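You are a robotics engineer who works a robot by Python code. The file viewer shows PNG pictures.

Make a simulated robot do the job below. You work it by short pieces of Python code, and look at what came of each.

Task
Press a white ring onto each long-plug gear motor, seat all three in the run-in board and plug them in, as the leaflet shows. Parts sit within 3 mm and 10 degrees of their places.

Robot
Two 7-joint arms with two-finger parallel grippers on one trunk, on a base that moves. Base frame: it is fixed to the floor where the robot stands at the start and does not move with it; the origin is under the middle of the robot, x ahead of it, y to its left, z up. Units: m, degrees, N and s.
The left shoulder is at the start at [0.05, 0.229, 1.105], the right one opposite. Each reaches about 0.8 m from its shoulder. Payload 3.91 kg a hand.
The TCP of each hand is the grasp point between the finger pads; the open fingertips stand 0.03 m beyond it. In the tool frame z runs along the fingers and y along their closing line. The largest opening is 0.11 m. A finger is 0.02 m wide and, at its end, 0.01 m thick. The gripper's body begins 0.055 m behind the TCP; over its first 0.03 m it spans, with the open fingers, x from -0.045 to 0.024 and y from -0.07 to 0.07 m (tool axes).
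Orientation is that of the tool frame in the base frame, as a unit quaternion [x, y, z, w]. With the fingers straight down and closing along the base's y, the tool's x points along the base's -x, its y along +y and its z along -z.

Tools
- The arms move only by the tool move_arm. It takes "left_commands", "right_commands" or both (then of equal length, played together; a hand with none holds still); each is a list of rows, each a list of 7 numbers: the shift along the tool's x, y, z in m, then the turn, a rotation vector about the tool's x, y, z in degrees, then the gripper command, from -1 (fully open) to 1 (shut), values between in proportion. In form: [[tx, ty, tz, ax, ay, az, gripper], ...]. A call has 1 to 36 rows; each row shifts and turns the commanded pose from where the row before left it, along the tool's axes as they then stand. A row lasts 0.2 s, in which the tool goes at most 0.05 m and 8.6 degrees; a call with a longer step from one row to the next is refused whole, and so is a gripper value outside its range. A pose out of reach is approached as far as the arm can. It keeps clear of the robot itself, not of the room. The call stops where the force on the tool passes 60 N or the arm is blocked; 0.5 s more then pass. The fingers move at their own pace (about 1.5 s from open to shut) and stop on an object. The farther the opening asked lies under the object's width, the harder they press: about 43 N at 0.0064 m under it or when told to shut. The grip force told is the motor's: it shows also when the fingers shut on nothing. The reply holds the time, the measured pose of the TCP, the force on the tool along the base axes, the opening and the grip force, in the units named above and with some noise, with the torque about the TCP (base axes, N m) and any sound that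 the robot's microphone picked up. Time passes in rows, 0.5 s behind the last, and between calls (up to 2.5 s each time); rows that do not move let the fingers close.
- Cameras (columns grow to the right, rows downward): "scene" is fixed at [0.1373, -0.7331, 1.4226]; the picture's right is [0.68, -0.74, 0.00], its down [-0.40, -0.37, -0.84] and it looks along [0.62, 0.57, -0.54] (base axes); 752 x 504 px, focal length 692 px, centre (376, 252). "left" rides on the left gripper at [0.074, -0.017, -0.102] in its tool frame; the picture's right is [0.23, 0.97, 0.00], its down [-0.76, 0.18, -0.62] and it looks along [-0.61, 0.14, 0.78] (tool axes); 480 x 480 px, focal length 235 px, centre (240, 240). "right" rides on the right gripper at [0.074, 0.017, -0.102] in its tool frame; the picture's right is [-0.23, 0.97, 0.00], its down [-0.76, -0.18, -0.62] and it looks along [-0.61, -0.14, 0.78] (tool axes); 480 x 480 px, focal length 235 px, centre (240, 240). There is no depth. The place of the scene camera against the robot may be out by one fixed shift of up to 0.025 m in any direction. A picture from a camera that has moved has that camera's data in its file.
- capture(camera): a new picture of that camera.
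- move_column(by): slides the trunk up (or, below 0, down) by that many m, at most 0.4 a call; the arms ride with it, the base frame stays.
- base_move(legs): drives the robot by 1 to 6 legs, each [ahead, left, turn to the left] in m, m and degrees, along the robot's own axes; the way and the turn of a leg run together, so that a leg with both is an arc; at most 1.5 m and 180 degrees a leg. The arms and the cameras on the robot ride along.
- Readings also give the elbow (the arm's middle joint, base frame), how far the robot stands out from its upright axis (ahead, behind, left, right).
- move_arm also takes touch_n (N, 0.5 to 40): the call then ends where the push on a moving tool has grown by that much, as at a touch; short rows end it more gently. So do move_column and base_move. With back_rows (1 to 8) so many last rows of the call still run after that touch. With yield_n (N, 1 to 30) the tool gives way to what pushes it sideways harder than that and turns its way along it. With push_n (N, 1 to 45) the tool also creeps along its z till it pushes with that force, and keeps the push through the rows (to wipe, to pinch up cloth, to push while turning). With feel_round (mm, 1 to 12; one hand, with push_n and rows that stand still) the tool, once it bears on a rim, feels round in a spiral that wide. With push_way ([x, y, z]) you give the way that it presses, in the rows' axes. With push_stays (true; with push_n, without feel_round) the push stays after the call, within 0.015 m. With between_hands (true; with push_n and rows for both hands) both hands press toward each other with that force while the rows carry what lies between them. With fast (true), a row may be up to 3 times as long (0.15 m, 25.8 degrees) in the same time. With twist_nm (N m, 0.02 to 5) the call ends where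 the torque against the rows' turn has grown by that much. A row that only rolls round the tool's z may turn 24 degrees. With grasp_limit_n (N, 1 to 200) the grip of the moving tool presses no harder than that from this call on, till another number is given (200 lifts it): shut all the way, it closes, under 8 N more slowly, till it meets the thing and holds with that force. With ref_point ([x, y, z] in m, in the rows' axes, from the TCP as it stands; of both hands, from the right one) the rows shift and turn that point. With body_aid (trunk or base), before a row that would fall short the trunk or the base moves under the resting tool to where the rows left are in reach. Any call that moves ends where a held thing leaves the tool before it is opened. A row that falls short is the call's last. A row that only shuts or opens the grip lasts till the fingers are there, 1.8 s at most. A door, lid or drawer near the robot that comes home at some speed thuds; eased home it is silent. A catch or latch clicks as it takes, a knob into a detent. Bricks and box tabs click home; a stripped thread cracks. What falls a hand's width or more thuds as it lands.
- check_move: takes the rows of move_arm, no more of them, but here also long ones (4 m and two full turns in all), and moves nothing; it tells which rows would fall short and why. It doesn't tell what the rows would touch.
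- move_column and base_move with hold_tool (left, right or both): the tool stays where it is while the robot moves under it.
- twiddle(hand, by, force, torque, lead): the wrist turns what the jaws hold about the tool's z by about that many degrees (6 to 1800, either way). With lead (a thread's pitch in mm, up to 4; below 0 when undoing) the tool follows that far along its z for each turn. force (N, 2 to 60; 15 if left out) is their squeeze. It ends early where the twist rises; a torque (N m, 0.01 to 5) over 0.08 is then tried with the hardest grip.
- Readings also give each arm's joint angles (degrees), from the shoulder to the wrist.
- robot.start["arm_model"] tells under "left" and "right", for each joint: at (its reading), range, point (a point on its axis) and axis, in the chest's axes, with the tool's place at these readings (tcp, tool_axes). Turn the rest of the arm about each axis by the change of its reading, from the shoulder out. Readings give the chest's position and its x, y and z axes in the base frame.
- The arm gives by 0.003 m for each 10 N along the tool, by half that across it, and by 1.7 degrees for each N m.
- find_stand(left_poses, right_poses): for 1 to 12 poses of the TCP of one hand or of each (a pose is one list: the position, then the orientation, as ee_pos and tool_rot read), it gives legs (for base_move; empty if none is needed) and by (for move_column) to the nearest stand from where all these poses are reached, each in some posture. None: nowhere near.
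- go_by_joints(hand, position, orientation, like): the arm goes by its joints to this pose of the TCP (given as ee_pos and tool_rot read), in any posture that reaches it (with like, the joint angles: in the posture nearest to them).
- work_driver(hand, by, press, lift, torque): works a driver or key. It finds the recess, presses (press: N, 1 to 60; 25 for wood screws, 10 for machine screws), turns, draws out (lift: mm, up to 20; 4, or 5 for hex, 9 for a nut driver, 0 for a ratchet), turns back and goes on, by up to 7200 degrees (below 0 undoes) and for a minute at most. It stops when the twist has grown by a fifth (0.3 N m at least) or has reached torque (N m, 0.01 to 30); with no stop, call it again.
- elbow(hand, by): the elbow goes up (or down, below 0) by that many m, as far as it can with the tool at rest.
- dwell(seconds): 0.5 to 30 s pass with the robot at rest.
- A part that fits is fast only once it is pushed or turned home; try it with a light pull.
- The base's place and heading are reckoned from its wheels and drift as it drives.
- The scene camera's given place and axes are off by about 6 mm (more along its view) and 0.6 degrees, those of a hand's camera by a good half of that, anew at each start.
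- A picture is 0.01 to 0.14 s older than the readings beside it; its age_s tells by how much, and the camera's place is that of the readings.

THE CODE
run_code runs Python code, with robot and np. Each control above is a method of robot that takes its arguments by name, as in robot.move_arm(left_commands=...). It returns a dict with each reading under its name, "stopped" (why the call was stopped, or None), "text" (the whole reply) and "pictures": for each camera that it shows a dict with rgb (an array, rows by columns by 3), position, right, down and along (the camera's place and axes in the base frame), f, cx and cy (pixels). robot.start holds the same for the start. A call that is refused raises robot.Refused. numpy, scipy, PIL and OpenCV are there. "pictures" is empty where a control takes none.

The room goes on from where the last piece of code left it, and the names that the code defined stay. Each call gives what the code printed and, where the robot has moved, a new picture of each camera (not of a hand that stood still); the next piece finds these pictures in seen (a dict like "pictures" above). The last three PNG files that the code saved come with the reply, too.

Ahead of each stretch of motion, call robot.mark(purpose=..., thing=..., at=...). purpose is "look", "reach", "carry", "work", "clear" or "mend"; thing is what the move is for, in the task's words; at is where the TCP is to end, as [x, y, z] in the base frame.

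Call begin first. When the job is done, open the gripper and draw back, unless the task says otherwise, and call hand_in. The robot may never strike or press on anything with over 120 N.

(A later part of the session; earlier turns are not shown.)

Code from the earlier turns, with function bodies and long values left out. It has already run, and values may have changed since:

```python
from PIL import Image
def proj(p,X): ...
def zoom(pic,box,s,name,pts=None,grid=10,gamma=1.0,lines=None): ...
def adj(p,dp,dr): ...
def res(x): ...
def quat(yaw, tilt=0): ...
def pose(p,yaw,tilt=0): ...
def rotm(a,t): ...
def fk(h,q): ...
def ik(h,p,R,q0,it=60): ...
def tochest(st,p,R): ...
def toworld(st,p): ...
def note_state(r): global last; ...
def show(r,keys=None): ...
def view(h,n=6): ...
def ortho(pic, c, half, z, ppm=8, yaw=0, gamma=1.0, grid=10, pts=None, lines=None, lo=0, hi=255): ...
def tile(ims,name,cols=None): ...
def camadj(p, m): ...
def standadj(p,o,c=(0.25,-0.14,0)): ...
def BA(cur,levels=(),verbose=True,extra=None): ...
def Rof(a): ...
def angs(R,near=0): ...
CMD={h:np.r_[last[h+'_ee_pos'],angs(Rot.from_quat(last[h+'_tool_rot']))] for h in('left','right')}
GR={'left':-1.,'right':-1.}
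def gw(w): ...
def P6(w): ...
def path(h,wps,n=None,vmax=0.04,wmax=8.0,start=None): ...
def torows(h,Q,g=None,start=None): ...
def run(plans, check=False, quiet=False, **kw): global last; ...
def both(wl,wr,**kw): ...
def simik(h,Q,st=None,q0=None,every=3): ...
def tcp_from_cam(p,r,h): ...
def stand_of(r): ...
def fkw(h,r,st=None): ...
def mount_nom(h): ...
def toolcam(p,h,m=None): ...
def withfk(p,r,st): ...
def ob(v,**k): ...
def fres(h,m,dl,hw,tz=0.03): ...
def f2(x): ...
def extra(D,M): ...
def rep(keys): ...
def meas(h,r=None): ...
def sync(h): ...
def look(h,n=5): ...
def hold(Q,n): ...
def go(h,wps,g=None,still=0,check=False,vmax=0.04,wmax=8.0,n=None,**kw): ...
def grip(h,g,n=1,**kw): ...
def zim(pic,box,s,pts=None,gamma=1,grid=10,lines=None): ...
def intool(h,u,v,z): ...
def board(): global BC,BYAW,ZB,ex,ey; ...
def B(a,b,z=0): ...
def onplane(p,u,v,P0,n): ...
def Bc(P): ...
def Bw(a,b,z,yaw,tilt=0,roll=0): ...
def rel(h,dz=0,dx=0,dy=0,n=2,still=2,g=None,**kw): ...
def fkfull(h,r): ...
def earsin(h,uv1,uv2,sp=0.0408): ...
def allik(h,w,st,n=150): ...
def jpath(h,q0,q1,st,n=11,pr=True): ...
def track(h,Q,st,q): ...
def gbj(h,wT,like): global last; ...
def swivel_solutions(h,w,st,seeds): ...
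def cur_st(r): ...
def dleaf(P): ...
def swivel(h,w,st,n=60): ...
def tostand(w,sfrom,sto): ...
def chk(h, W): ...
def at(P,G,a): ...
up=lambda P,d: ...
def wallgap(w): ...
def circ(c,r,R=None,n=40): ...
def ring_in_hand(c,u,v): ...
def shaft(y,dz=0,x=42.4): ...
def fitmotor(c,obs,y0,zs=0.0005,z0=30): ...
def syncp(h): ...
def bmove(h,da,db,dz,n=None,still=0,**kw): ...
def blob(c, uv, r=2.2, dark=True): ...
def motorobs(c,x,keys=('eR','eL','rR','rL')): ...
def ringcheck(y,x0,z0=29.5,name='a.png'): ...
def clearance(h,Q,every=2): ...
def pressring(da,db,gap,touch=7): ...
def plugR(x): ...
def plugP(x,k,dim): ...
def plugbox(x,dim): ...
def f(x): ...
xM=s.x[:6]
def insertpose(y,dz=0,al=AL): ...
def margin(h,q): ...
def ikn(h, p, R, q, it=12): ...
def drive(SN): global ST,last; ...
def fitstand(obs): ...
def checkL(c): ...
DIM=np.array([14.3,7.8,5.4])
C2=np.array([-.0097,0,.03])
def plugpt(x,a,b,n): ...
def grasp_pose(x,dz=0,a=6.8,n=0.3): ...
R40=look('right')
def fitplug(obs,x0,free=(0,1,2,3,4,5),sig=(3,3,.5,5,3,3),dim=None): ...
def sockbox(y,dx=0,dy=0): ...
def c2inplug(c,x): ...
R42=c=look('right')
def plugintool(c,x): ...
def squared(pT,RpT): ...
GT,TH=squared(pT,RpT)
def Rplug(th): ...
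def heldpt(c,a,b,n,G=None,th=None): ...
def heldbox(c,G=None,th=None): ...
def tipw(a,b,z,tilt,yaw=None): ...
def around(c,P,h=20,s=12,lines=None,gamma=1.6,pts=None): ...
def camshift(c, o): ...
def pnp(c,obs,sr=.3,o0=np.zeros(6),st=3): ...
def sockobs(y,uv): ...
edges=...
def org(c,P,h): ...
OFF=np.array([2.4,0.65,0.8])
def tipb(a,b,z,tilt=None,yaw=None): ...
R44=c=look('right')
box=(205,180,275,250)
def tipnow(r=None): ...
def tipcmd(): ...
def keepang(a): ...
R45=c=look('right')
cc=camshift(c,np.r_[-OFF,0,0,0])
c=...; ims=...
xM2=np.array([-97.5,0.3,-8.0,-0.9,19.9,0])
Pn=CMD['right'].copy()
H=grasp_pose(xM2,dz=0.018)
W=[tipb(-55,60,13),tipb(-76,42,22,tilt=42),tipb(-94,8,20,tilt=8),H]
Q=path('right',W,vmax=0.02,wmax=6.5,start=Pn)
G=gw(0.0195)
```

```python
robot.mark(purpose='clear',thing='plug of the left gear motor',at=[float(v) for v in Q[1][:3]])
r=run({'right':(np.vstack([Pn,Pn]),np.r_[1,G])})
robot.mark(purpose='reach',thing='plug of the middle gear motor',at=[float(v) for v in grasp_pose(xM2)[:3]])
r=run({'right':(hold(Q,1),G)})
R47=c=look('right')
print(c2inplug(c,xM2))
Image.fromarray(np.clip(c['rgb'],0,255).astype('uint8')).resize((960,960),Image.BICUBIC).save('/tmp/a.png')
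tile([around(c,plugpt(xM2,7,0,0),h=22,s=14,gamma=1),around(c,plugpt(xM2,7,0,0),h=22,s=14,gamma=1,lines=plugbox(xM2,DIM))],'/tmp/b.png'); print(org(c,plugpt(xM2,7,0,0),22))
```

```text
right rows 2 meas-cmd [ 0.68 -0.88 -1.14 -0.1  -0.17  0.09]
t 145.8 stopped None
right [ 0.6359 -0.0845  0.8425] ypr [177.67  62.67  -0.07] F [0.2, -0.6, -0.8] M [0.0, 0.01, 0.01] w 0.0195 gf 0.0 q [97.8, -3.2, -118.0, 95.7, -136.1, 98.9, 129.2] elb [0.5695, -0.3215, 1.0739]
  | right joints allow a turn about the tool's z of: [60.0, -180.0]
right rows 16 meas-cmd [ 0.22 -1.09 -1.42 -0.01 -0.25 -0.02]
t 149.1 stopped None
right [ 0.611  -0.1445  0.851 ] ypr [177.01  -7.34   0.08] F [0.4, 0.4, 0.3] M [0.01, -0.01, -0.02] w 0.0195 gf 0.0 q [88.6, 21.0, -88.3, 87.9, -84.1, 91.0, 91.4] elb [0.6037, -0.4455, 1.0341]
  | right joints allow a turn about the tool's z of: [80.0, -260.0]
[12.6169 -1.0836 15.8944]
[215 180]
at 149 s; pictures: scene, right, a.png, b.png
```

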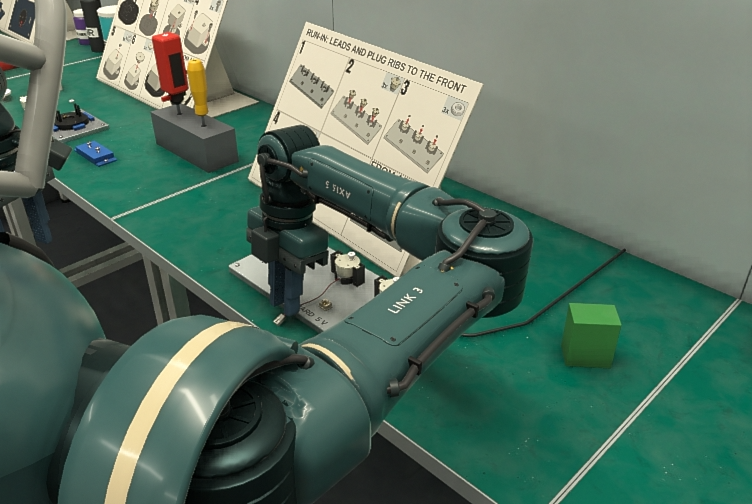

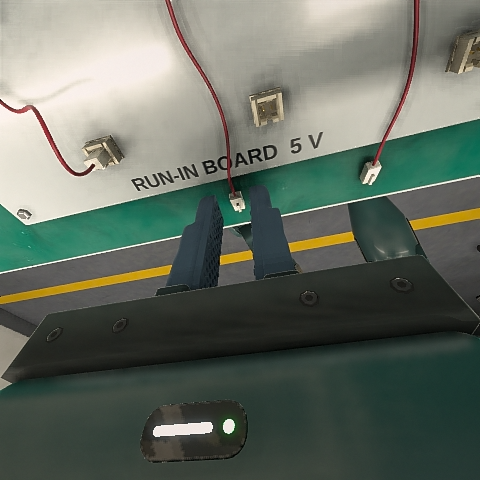

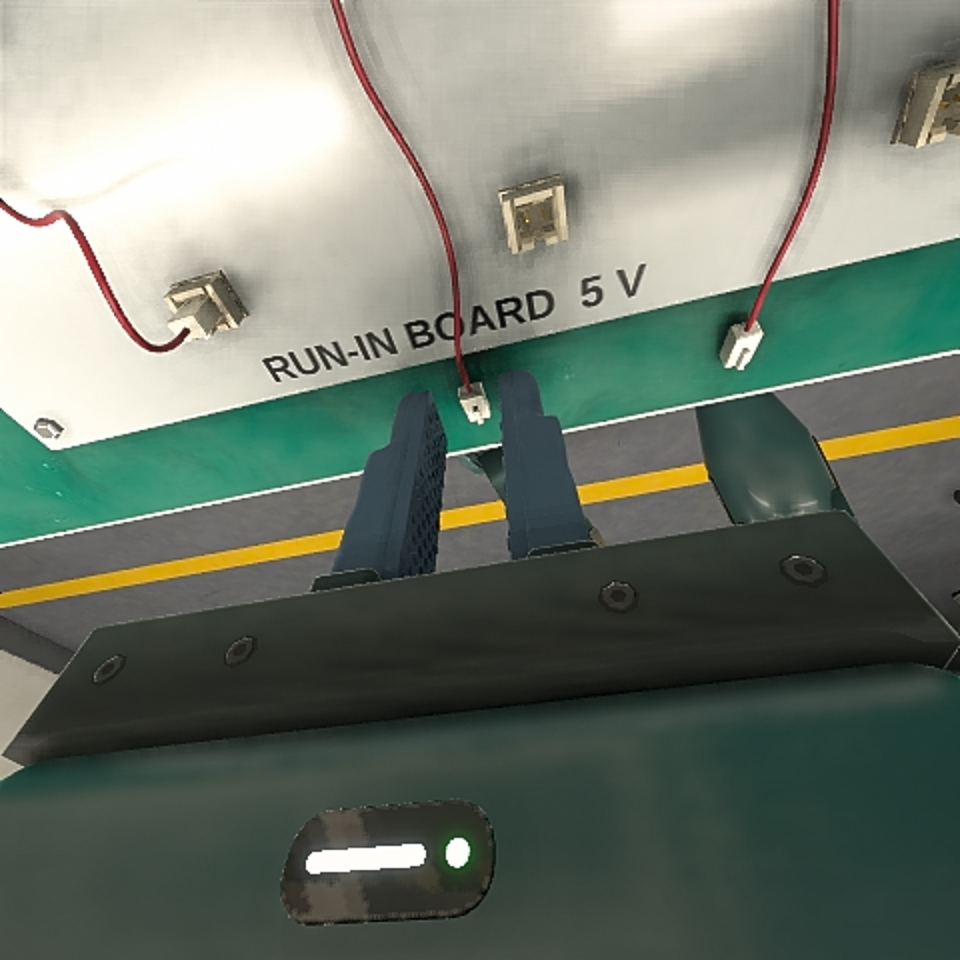

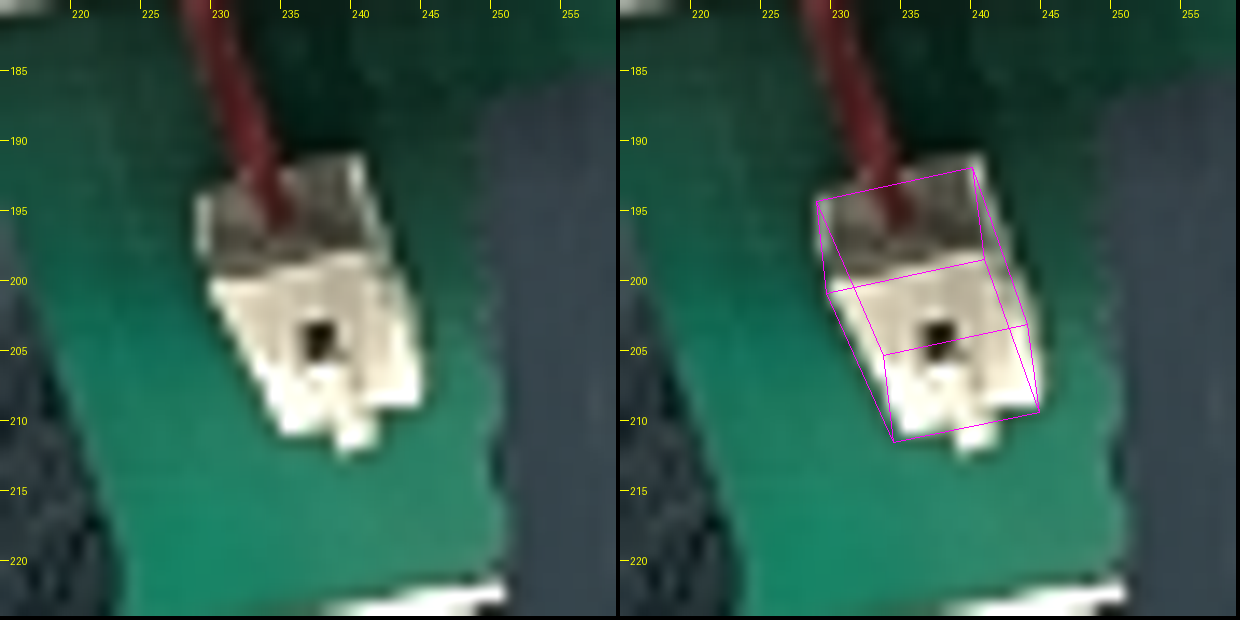

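```python
xM2=np.array([-97.0,0.15,-8.0,-0.8,19.9,0])
Pg=grasp_pose(xM2,a=6.8,n=0.5); Pg[:3]+=[0,0.0004,0.0003]
r=go('right',[Pg],vmax=0.006,still=1)
R48=c=look('right')
print(c2inplug(c,xM2))
tile([around(c,plugpt(xM2,7,0,0),h=22,s=14,gamma=1),around(c,plugpt(xM2,7,0,0),h=22,s=14,gamma=1,lines=plugbox(xM2,DIM))],'/tmp/b.png'); print(org(c,plugpt(xM2,7,0,0),22))
tile([around(c,B(-35,-30,5),h=28,s=12,gamma=1.2),around(c,B(-35,-30,5),h=28,s=12,gamma=1.2,lines=sockbox(-30))],'/tmp/a.png'); print(org(c,B(-35,-30,5),28))
```

```text
right rows 7 meas-cmd [ 0.28 -0.09 -0.91 -0.18 -0.1  -0.09]
t 150.6 stopped None
right [ 0.6107 -0.1421  0.8337] ypr [176.9   -7.    -0.04] F [-0.1, 0.0, -0.7] M [0.0, 0.02, 0.05] w 0.0195 gf 0.0 q [87.1, 20.7, -89.3, 87.5, -85.6, 89.5, 91.2] elb [0.606, -0.4422, 1.0259]
  | right joints allow a turn about the tool's z of: [80.0, -260.0]
[ 6.797   0.3168 -0.1255]
[218 195]
[248  96]
at 151 s; pictures: scene, right, b.png, a.png
```

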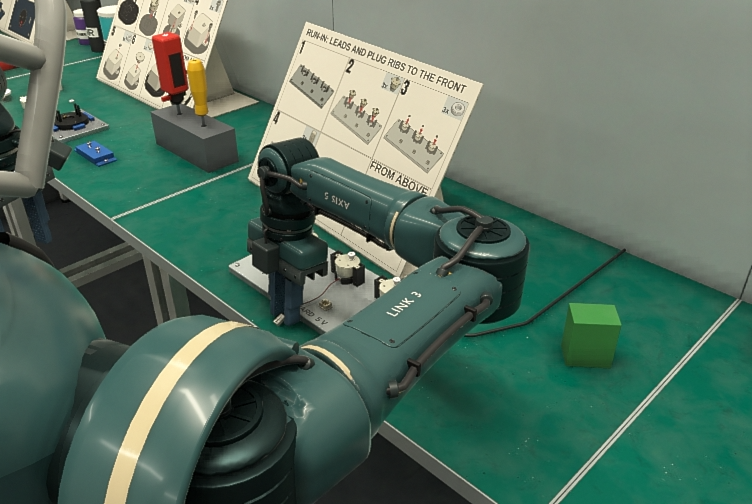

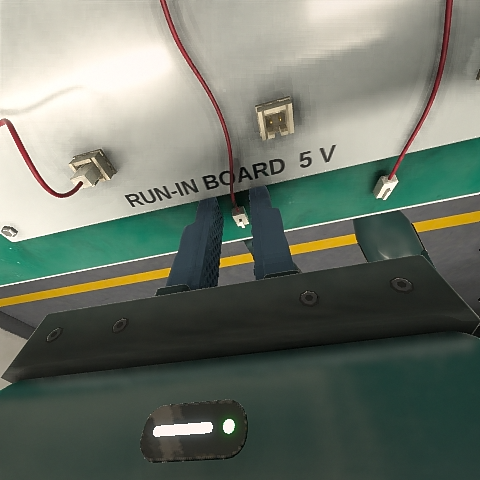

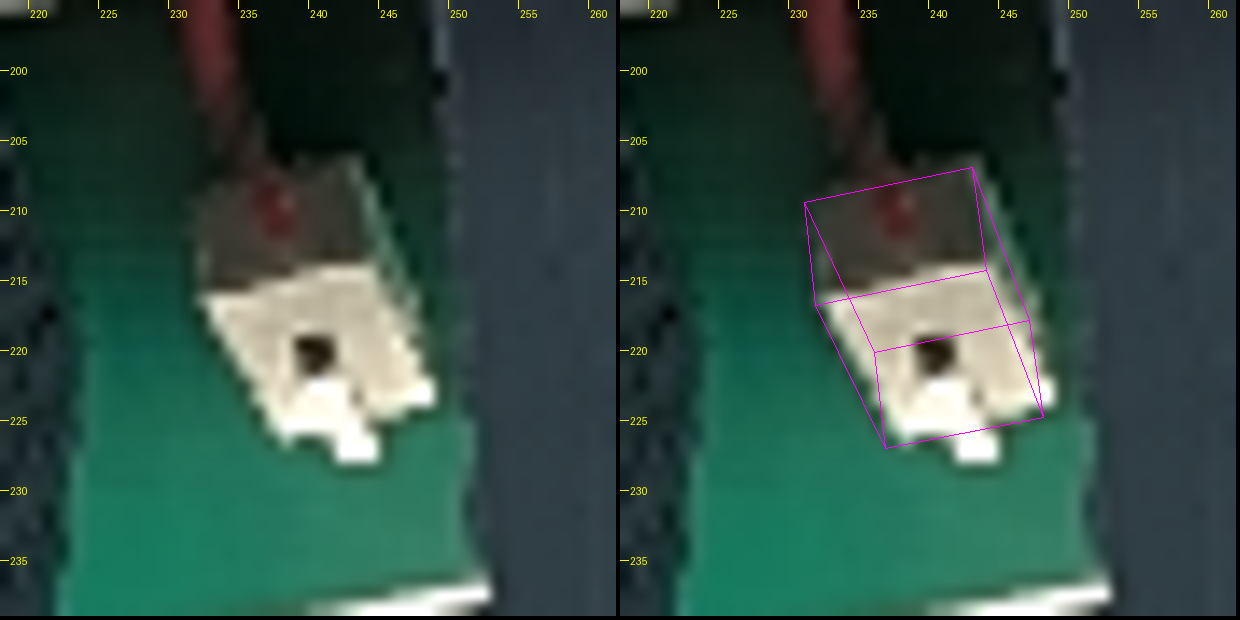

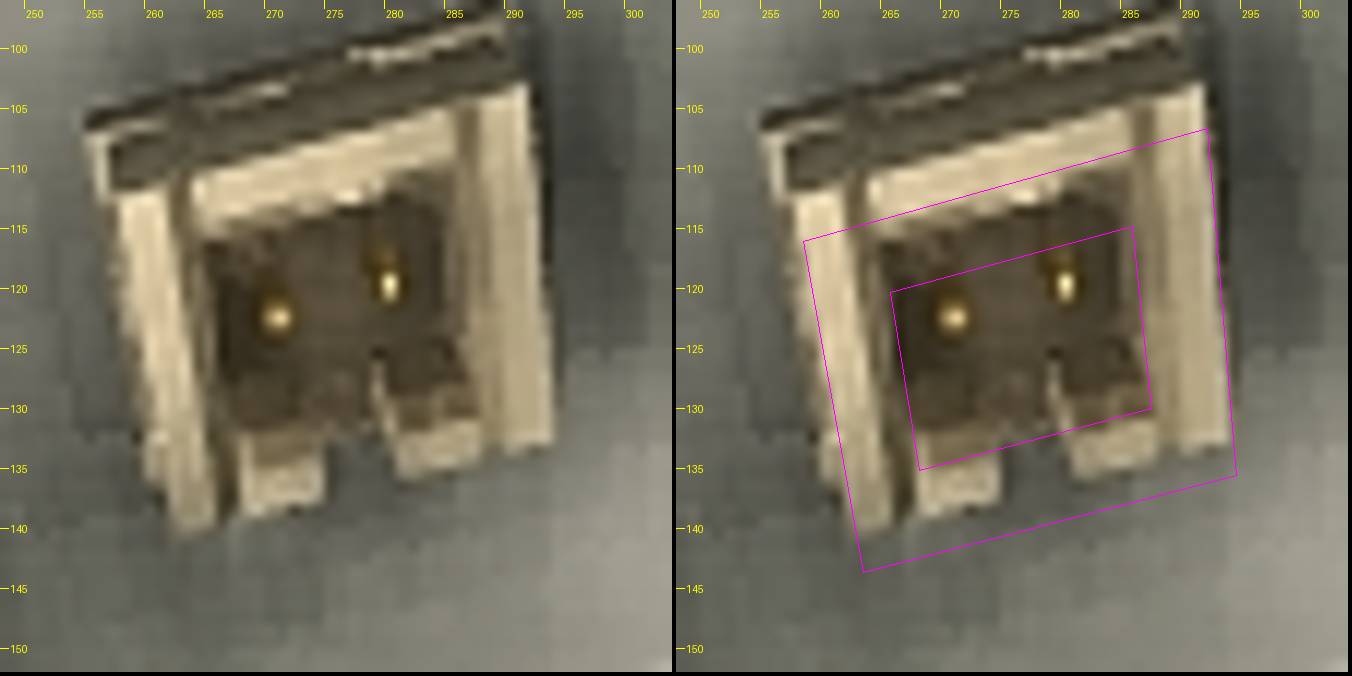

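```python
xM2=np.array([-96.6,-0.2,-8.0,-0.8,19.9,0])
Pg=CMD['right'].copy(); Pg[:3]+=ex*0.0004-ey*0.0005+np.array([0,0,0.0002])
r=run({'right':(np.array([Pg,Pg,Pg]),np.array([GR['right'],1.0,1.0]))},grasp_limit_n=40)
R49=c=look('right')
print(c2inplug(c,xM2))
GTL,THL=GT.copy(),TH
GT,TH=squared(*plugintool(R49,xM2)); print(GT*1000,TH,GTL*1000,THL)
box=(215,195,260,240)
tile([zim(R42,box,12,gamma=.6),zim(c,box,12,gamma=.6),zim(c,box,12,gamma=.6,lines=[proj(c,l) for l in heldbox(c)])],'/tmp/b.png')
TI=90-TH
W=[tipw(-96.6,-0.3,6,-5),tipw(-85,-1,20,22),tipw(-58,-4,22,TI)]
Q=path('right',W,vmax=0.016,wmax=6.0)
r=run({'right':(Q,None)},check=True)
r=chk('right',[W[-1],tipb(-35,-30,12),tipb(-35,-30,0)])
simik('right',np.vstack([Q,[tipb(-35,-30,12),tipb(-35,-30,0)]]),every=4)
```

```text
right rows 3 meas-cmd [-0.03  0.22 -0.54 -0.07 -0.1   0.02]
t 151.7 stopped None
right [ 0.6108 -0.1439  0.8337] ypr [176.9   -7.    -0.04] F [-0.5, 0.6, 0.2] M [-0.02, 0.02, -0.03] w 0.007 gf 43.1 q [87.1, 20.8, -89.2, 87.6, -85.6, 89.5, 91.1] elb [0.6045, -0.4473, 1.023]
  | right joints allow a turn about the tool's z of: [80.0, -260.0]
[6.6813 0.4918 0.5203]
[-15.4162   0.      33.4967] 27.001336800476853 [-15.5835   0.      33.6068] 27.185426430223163
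every row is in reach
rows of the waypoints [2, 3, 4]
every row is in reach
0 [   0.613   -0.143    0.838 -183.139   -6.674    0.   ] [ 88.  21. -89.  88. -86.  90.  91.] 0.0 [ 0.604 -0.443  1.028]
4 [   0.608   -0.143    0.866 -182.553   12.036    0.   ] [ 94.  20. -93. 100. -98.  91. 103.] 0.0 [ 0.603 -0.44   1.062]
8 [   0.607   -0.144    0.868 -182.553   34.917    0.   ] [  99.   16. -102.  109. -116.   95.  118.] 0.0 [ 0.599 -0.417  1.081]
12 [   0.609   -0.146    0.864 -182.553   57.798    0.   ] [ 100.    8. -113.  113. -133.  105.  131.] 0.0 [ 0.589 -0.376  1.086]
16 [   0.634   -0.173    0.841 -182.553   62.999    0.   ] [  99.   11. -121.  115. -141.  104.  134.] 0.0 [ 0.594 -0.391  1.078]
at 152 s; pictures: scene, right, b.png
```

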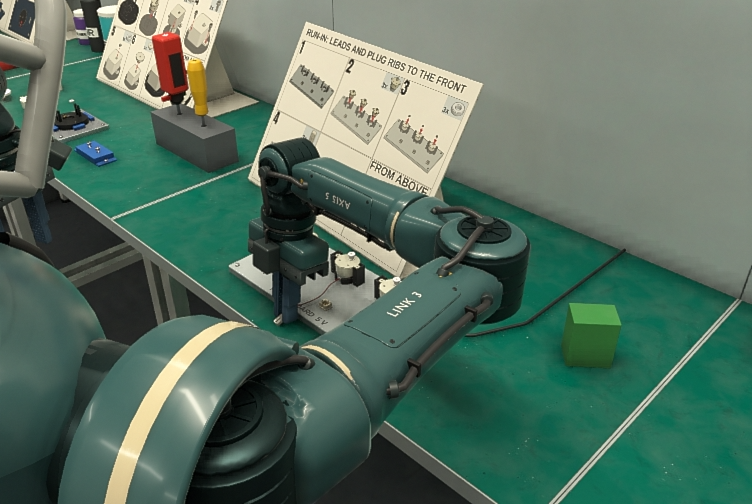

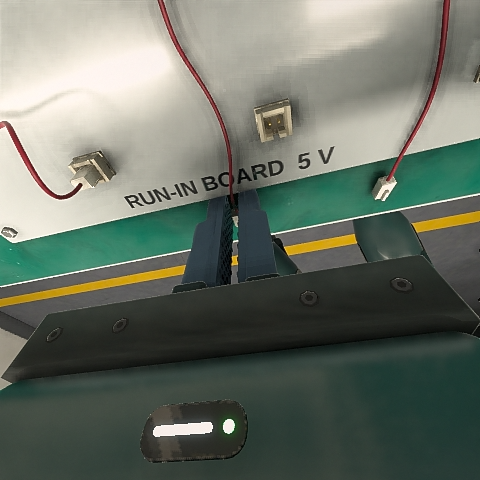

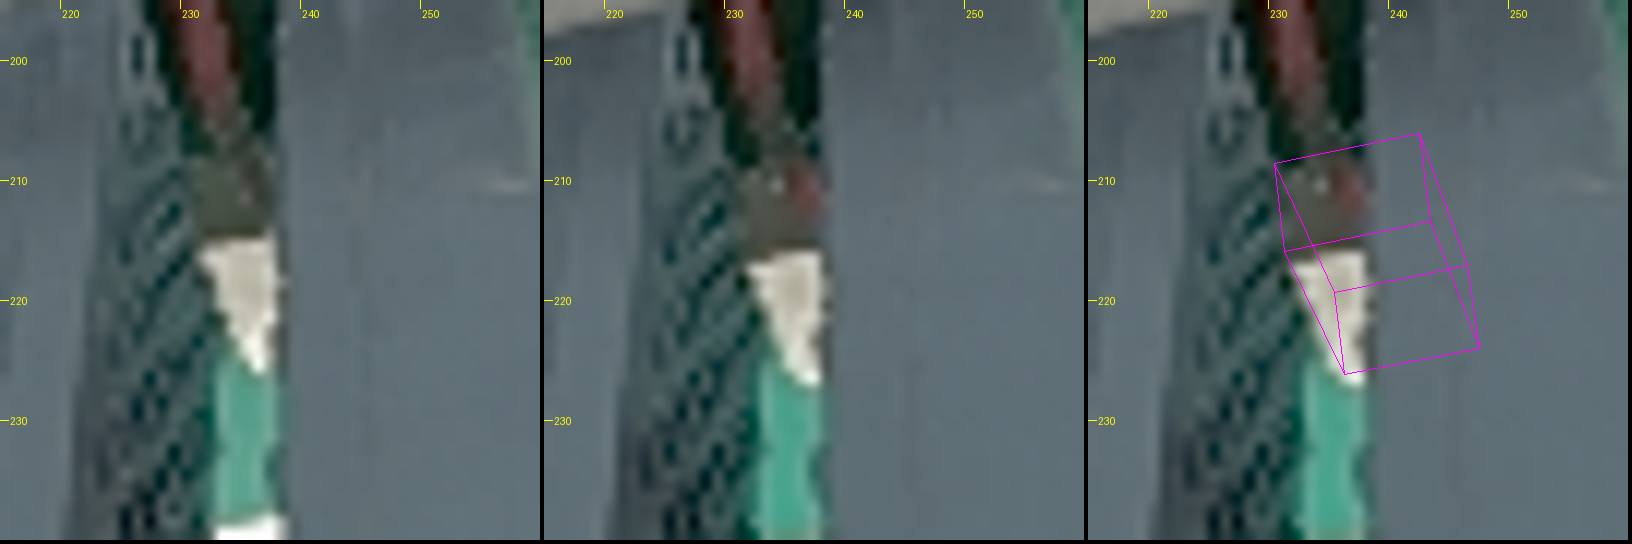

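```python
GT=GTL+np.array([-.00065,0,-.0001]); TH=THL; TI=90-TH
W=[tipw(-97.2,-0.3,6,-5),tipw(-85,-4,20,22),tipb(-52,-22,20,tilt=55),tipb(-35,-30.6,11.5)]
Q=path('right',W,vmax=0.016,wmax=6.0)
for q in Q:
    R=Rof(q[3:]); print((Bc(q[:3]+R.apply(GT))-OFF).round(1),(Bc(q[:3]+R.apply([.0097,0,.03]))-OFF).round(1),q[4].round(1))
robot.mark(purpose='carry',thing='plug of the middle gear motor',at=[float(v) for v in W[-1][:3]])
r=run({'right':(hold(Q,2),None)})
R50=c=look('right')
cc=camshift(c,np.r_[-OFF,0,0,0])
print(Bc(heldpt(cc,0,0,0)),Bc(heldpt(cc,14,0,0)))
box=(205,180,275,250)
tile([zim(R44,box,8,gamma=1.2),zim(cc,box,8,gamma=1.2),zim(cc,box,8,gamma=1.2,lines=[proj(cc,l) for l in heldbox(cc)+sockbox(-30)])],'/tmp/b.png')
tile([ortho(cc,B(0,-30,0),(85,125),ZB,ppm=5,yaw=BYAW,lines=edges+sockbox(60)+sockbox(-30)+sockbox(-120),gamma=1.5)],'/tmp/a.png')
ims=[]
for y in(60,-120):
    ims+=[around(c,B(-35,y,5),gamma=2),around(c,B(-35,y,5),gamma=2,lines=sockbox(y))]; print(org(c,B(-35,y,5),20))
tile(ims,'/tmp/c.png',2)
```

```text
[-99.7  -0.7  -4.9] [-73.6  -0.9  -4.4] -6.7
[-99.6  -0.9   5. ] [-73.5  -0.9   6.2] -5.1
[-97.9  -1.4  12.2] [-72.   -1.4  16. ] 0.6
[-95.7  -2.1  15.7] [-70.3  -2.1  22.1] 6.4
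[-93.   -2.9  17.8] [-68.4  -2.9  26.7] 12.1
[-90.   -3.9  19. ] [-66.3  -3.9  30.3] 17.8
[-86.3  -5.   19.1] [-64.   -5.   32.7] 23.6
[-81.8  -6.8  19. ] [-60.9  -6.8  34.8] 29.3
[-76.3  -9.2  19.1] [-57.1  -9.2  36.8] 35.0
[-70.1 -12.3  19.3] [-52.7 -12.3  38.8] 40.7
[-63.2 -15.8  19.5] [-47.9 -15.8  40.7] 46.5
[-55.8 -19.9  19.8] [-42.6 -19.9  42.5] 52.2
[-46.7 -24.8  18.3] [-35.9 -24.8  42.1] 57.9
[-37.9 -29.1  13.2] [-28.7 -29.1  37.7] 61.6
[-35.  -30.6  11.5] [-26.3 -30.6  36.2] 62.8
right rows 17 meas-cmd [ 0.53 -0.16  0.15  0.55 -0.32 -0.37]
t 155.2 stopped None
right [ 0.634  -0.174   0.8534] ypr [178.24  62.42   0.4 ] F [-0.6, 0.7, -0.3] M [-0.01, 0.02, 0.0] w 0.007 gf 43.4 q [102.5, 10.2, -121.2, 116.1, -138.2, 102.0, 134.9] elb [0.5918, -0.393, 1.0986]
  | right joints allow a turn about the tool's z of: [60.0, -330.0]
[-34.6343 -30.7373  11.5205] [-34.5557 -30.6953  25.5202]
[108 232]
[359 185]
at 155 s; pictures: scene, right, b.png, a.png, c.png
```

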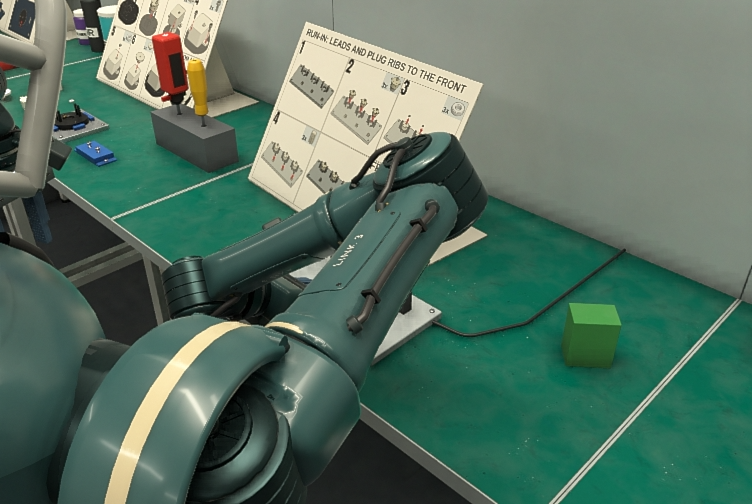

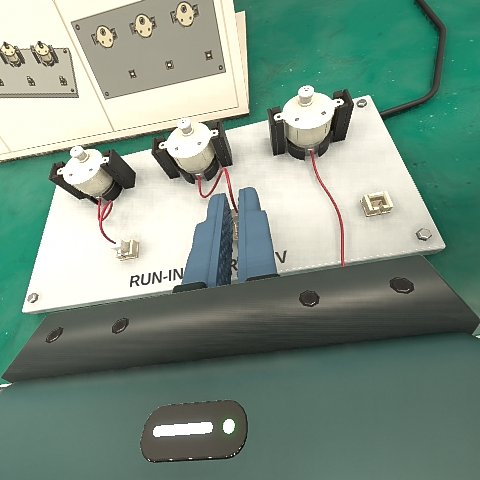

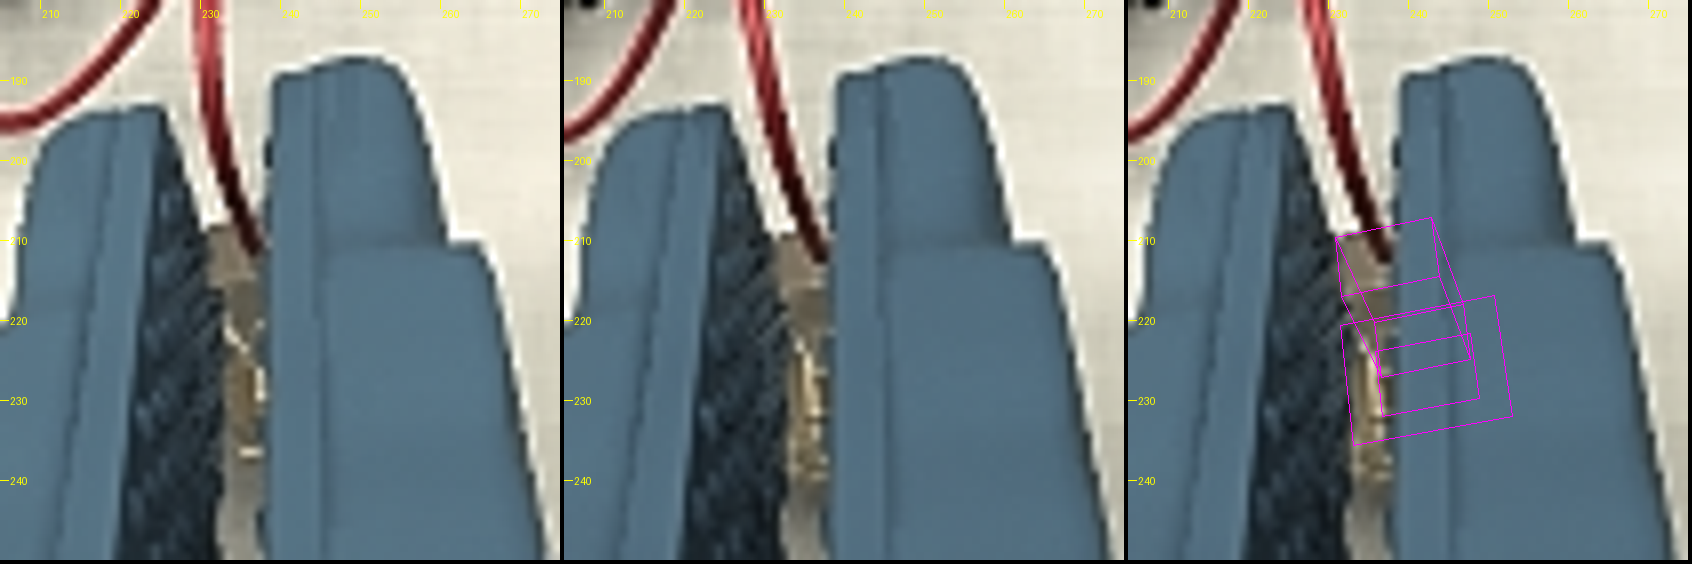

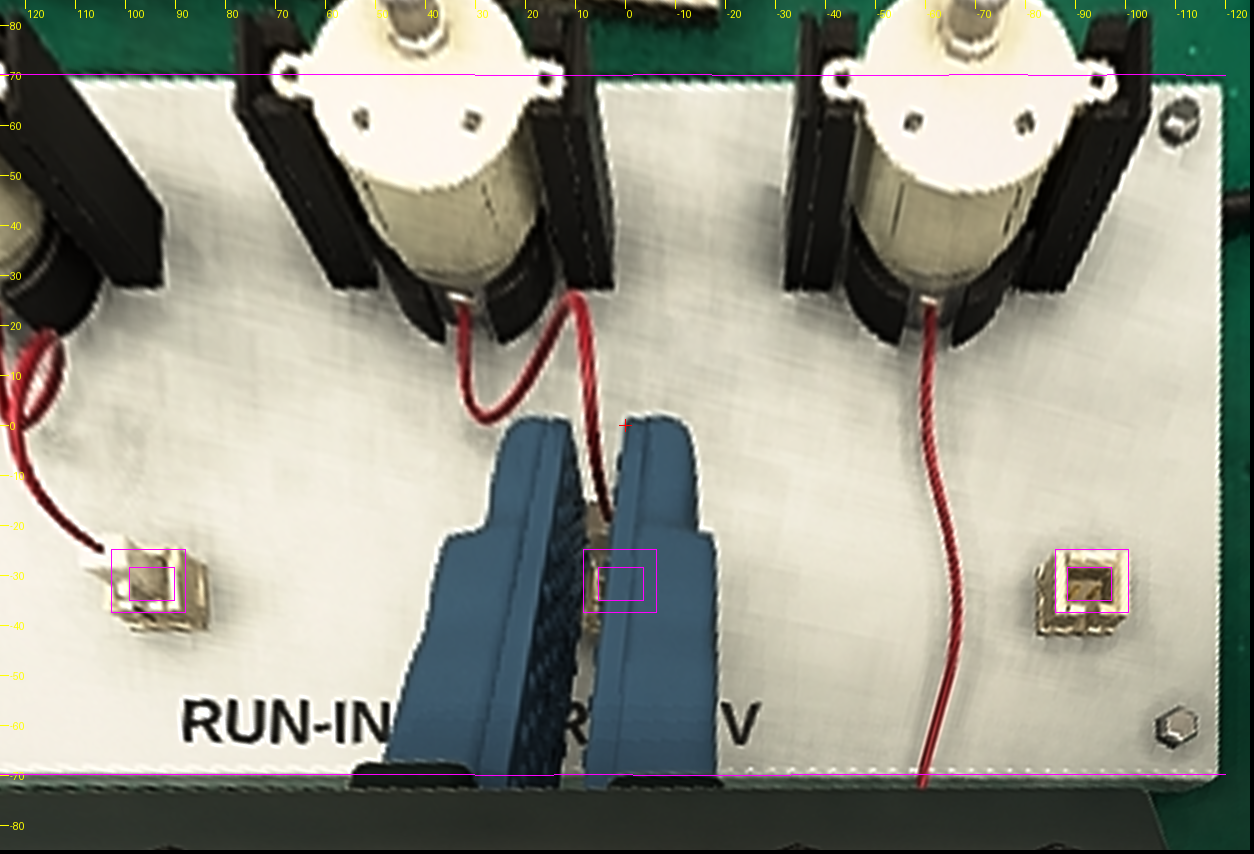

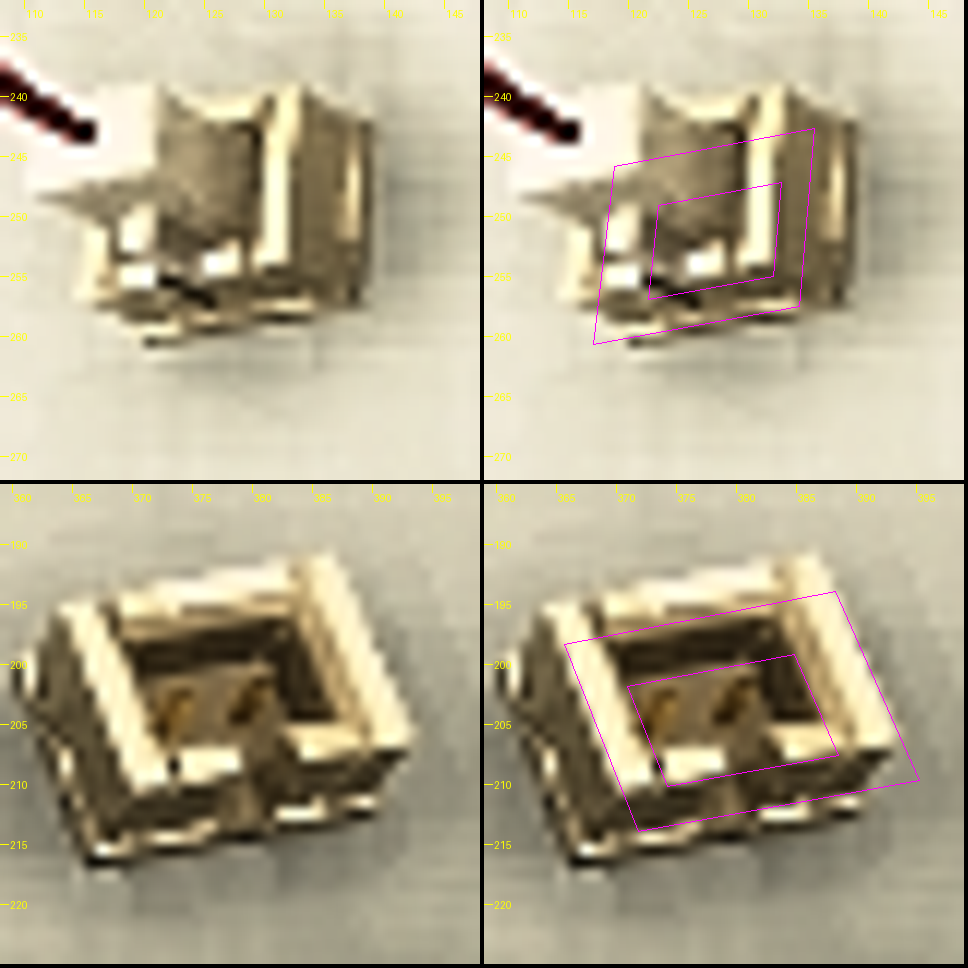

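```python
oL=np.array([108,232]); oR=np.array([359,185])
so=sockobs(60,oL+np.array([(0,0),(305,85),(290,268),(75,300)])/12)[1:]
obs50=so+sockobs(-120,oR+(np.array([(60,603),(332,552),(415,742),(133,790)])-[0,484])/12)
for sr in(.02,.3):
    o=pnp(R50,obs50,sr=sr,o0=np.r_[-OFF,0,0,0],st=1.5); print(Bc(heldpt(camshift(R50,o),0,0,0)))
c=R44; print(org(c,B(-35,-30,5),20))
tile([zim(R44,(359,185,399,225),12,gamma=2),zim(R50,(359,185,399,225),12,gamma=2),zim(R44,(220,205,250,245),12,gamma=1.2),zim(R50,(220,205,250,245),12,gamma=1.2)],'/tmp/a.png',2)
print(tipcmd(),tipnow())
```

```text
cam shift [-1.99 -0.94 -1.66 -0.01 -0.    0.02] sd [0.11 0.09 0.16 0.02 0.02 0.02] res [-0.1  0.6 -0.2  0.1  0.5  0.6 -0.1 -0.2 -0.1 -0.3 -0.  -0.5 -0.  -0.1]
[-34.2261 -31.024   10.6651]
cam shift [-2.07 -0.84 -1.66 -0.17  0.    0.12] sd [0.12 0.25 0.17 0.24 0.29 0.13] res [-0.1  0.2 -0.3 -0.3  0.4  0.2  0.   0.1 -0.  -0.  -0.  -0.2  0.   0.1]
[-34.3039 -30.9265  10.658 ]
[361 183]
[-35.  -30.6  11.5] [-34.6343 -30.7373  11.5205]
at 155 s; pictures: a.png
```

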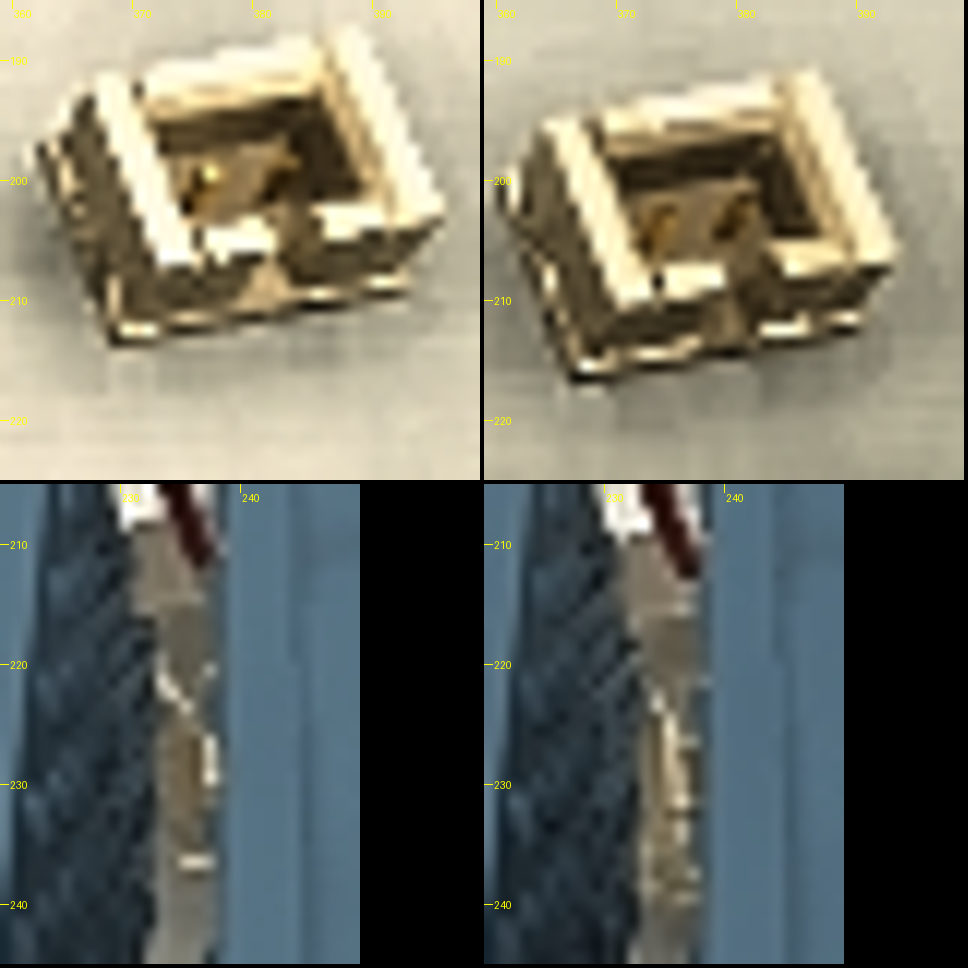

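```python
AI=CMD['right'][3:].copy()
robot.mark(purpose='work',thing='plug of the middle gear motor',at=[float(v) for v in tipb(-35.8,-29.6,2.8)[:3]])
zs=[10.6,9.3,8,6.7,5.4,4.1,2.8,1.6,.4,-.8,-2]
Q=np.array([tipb(-35.8,-29.6,z) for z in zs])
r=run({'right':(Q,None)},touch_n=7)
CMD['right'][3:]=AI
print(tipnow(),tipcmd())
R51=c=look('right'); cc=camshift(c,np.r_[-OFF,0,0,0])
tile([zim(R45,box,8,gamma=1.2),zim(cc,box,8,gamma=1.2)],'/tmp/b.png')
```

```text
right rows 11 meas-cmd [ 0.38 -0.44  4.27 -0.09  0.11  0.19]
t 158.0 stopped stopped in row 11 (right hand): the force on the tool changed by as much as was asked; the commanded pose now lies on the row's line, as far along as the tool got
right [ 0.6318 -0.1725  0.8432] ypr [177.62  62.83  -0.38] F [0.4, 0.3, 0.8] M [0.0, -0.03, -0.05] w 0.007 gf 43.2 q [101.1, 9.5, -122.0, 115.4, -139.5, 102.4, 136.0] elb [0.5891, -0.3881, 1.0862]
  | right joints allow a turn about the tool's z of: [60.0, -330.0]
  | heard: snap
  | stopped in row 11 (right hand): the force on the tool changed by as much as was asked; the commanded pose now lies on the row's line, as far along as the tool got
[-35.3375 -29.9444   2.3152] [-35.3962 -30.0209   2.2708]
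at 158 s; pictures: scene, right, b.png
```

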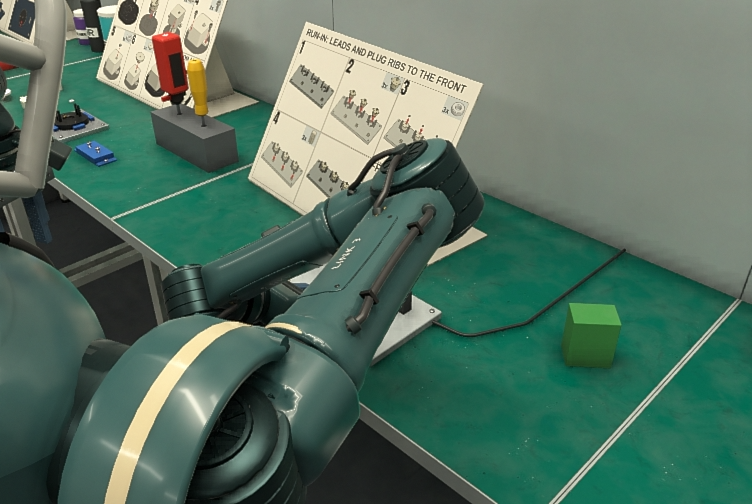

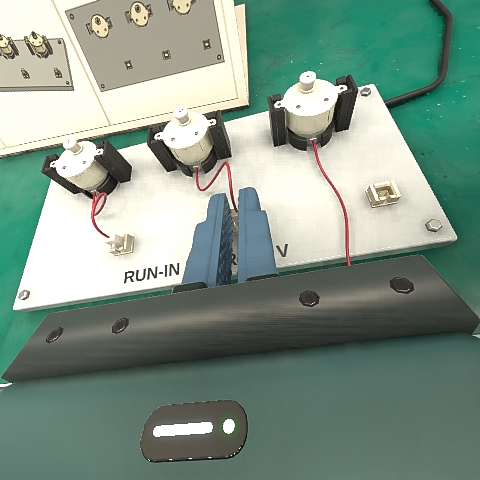

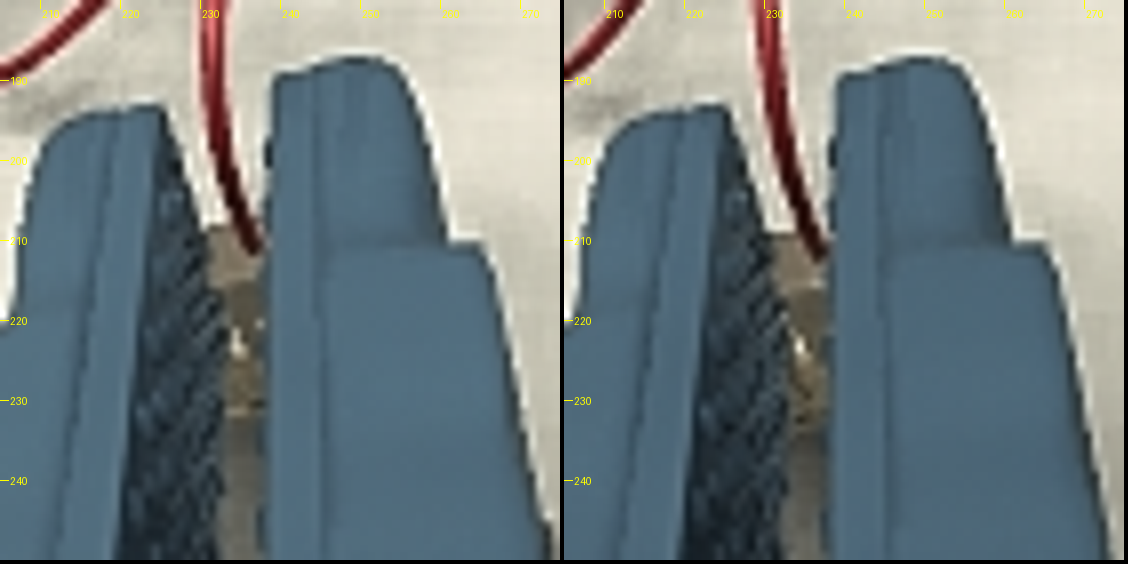

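```python
P0=CMD['right'].copy()
r=bmove('right',0,0,+2.3,n=2,still=2); print('pulled',tipnow(),tipcmd())
xR=np.array([-97.0,-89.5,-8.0,-0.7,19.9,0])
ims=[]
for c in (R47,R48):
    ims+=[around(c,plugpt(xR,7,0,0),h=22,s=12,gamma=1),around(c,plugpt(xR,7,0,0),h=22,s=12,gamma=1,lines=plugbox(xR,DIM))]
    print(org(c,plugpt(xR,7,0,0),22))
tile(ims,'/tmp/a.png',2)
```

```text
right rows 4 meas-cmd [-0.34  0.49 -1.51  0.26 -0.29 -0.14]
t 158.8 stopped None
right [ 0.632  -0.1724  0.8434] ypr [178.23  62.52   0.4 ] F [-0.4, 0.1, -3.1] M [0.05, 0.01, -0.05] w 0.007 gf 43.4 q [101.2, 9.6, -121.7, 115.4, -139.1, 102.2, 135.6] elb [0.591, -0.3911, 1.0878]
  | right joints allow a turn about the tool's z of: [60.0, -330.0]
pulled [-35.9117 -29.5264   2.9463] [-35.3962 -30.0209   4.5708]
[350 149]
[364 163]
at 159 s; pictures: scene, a.png
```

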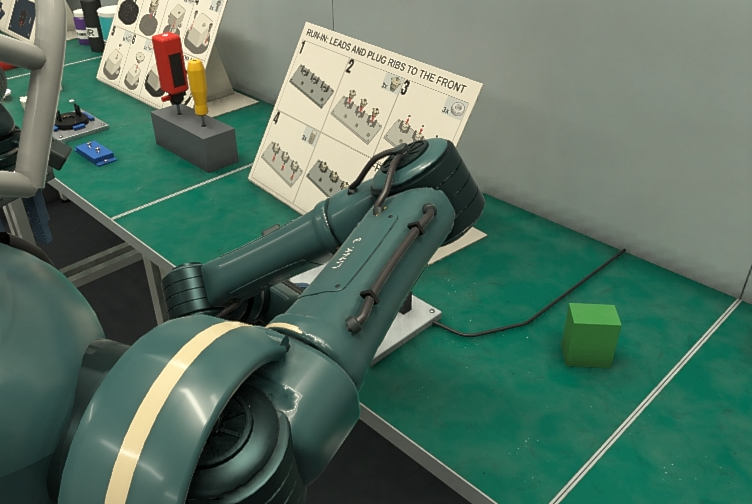

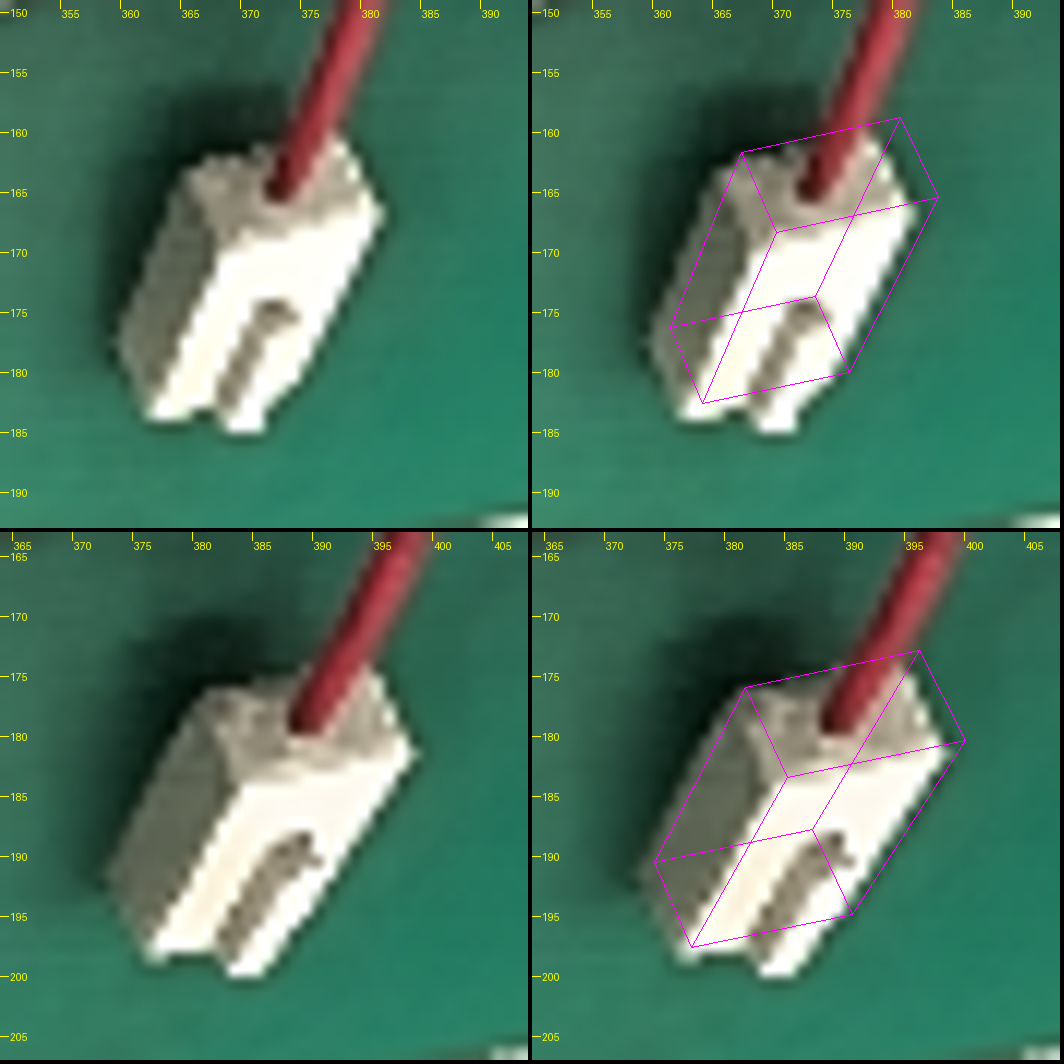

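```python
xR=np.array([-96.7,-89.0,-8.0,-0.8,19.9,0])
Pn=CMD['right'].copy(); Pn[2]-=0.0018
H=grasp_pose(xR,dz=0.018)
W=[tipb(-55.5,-30,13),tipb(-76,-48,22,tilt=42),tipb(-94,-81,20,tilt=8),H]
Q=path('right',W,vmax=0.02,wmax=6.5,start=Pn)
W2=[tipw(-97.2,-89,6,-5),tipw(-85,-93,20,22),tipb(-52,-112,20,tilt=55),tipb(-35.5,-120,11.5),tipb(-35.5,-120,-2)]
Q2=path('right',W2,vmax=0.016,wmax=6.0,start=grasp_pose(xR))
print([j['range'] for j in robot.start['arm_model']['right']['joints']] if 'joints' in robot.start['arm_model']['right'] else robot.start['arm_model']['right'])
QQ=np.vstack([Q,grasp_pose(xR),Q2]); print(len(QQ))
simik('right',QQ,every=3)
r=run({'right':(QQ,None)},check=True)
```

```text
{'at': [-18.7, 135.61, 37.14, 102.66, -46.19, 89.56, -144.94], 'range': [[-66.0, 170.0], [-23.0, 147.0], [-147.0, 147.0], [2.0, 144.0], [-164.0, 164.0], [-115.0, 115.0], [-172.0, 172.0]], 'point': [[0.05, -0.1646, 0.0], [0.05, -0.229, 0.0], [0.0713, -0.2941, 0.0629], [0.1388, -0.4372, 0.2127], [0.2258, -0.3939, 0.2259], [0.3928, -0.2767, 0.2244], [0.3928, -0.2767, 0.1694]], 'axis': [[0.0, -1.0, 0.0], [-0.9472, 0.0, 0.3206], [0.2291, -0.6995, 0.6769], [-0.3931, 0.5697, 0.7218], [0.8187, 0.5742, -0.0074], [-0.5742, 0.8187, 0.0002], [0.0002, 0.0004, -1.0]], 'slides': [False, False, False, False, False, False, False], 'tcp': [0.3929, -0.2767, 0.0344], 'tool_axes': [[-1.0, 0.0003, -0.0002], [0.0003, 1.0, 0.0004], [0.0002, 0.0004, -1.0]]}
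32
0 [   0.63    -0.173    0.846 -182.553   62.815    0.   ] [ 101.    9. -122.  116. -139.  103.  136.] 0.0 [ 0.591 -0.386  1.09 ]
3 [   0.606   -0.18     0.866 -182.553   53.045    0.   ] [ 103.   14. -114.  120. -129.  101.  132.] 0.0 [ 0.594 -0.41   1.103]
6 [   0.605   -0.197    0.87  -182.553   34.859    0.   ] [ 104.   24. -106.  120. -115.   92.  121.] 0.0 [ 0.599 -0.463  1.103]
9 [   0.606   -0.215    0.868 -182.553   16.672    0.   ] [ 102.   32. -101.  115.  -99.   86.  107.] 0.0 [ 0.598 -0.507  1.092]
12 [   0.608   -0.229    0.86  -182.955   -1.503    0.   ] [ 98.  37. -98. 107. -83.  85.  94.] 0.0 [ 0.597 -0.529  1.072]
15 [   0.609   -0.232    0.834 -183.353   -7.       0.   ] [ 94.  37. -98. 103. -81.  84.  90.] 0.0 [ 0.598 -0.53   1.056]
18 [   0.607   -0.232    0.858 -182.553    0.398    0.   ] [ 98.  37. -98. 109. -85.  85.  95.] 0.0 [ 0.596 -0.531  1.074]
21 [   0.604   -0.234    0.868 -182.553   17.609    0.   ] [ 103.   36. -102.  119. -100.   86.  108.] 0.0 [ 0.595 -0.525  1.093]
24 [   0.606   -0.24     0.868 -182.553   34.82     0.   ] [ 105.   32. -108.  127. -117.   91.  120.] 0.0 [ 0.596 -0.509  1.102]
27 [   0.616   -0.252    0.865 -182.553   52.031    0.   ] [ 104.   28. -117.  132. -135.  100.  130.] 0.0 [ 0.599 -0.488  1.101]
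30 [   0.63    -0.263    0.843 -182.553   62.815    0.   ] [ 101.   25. -126.  131. -149.  106.  137.] 0.0 [ 0.602 -0.471  1.084]
31 [   0.63    -0.263    0.84  -182.553   62.815    0.   ] [ 101.   25. -126.  131. -149.  106.  137.] 0.0 [ 0.603 -0.47   1.082]
every row is in reach
at 159 s; pictures: scene
```

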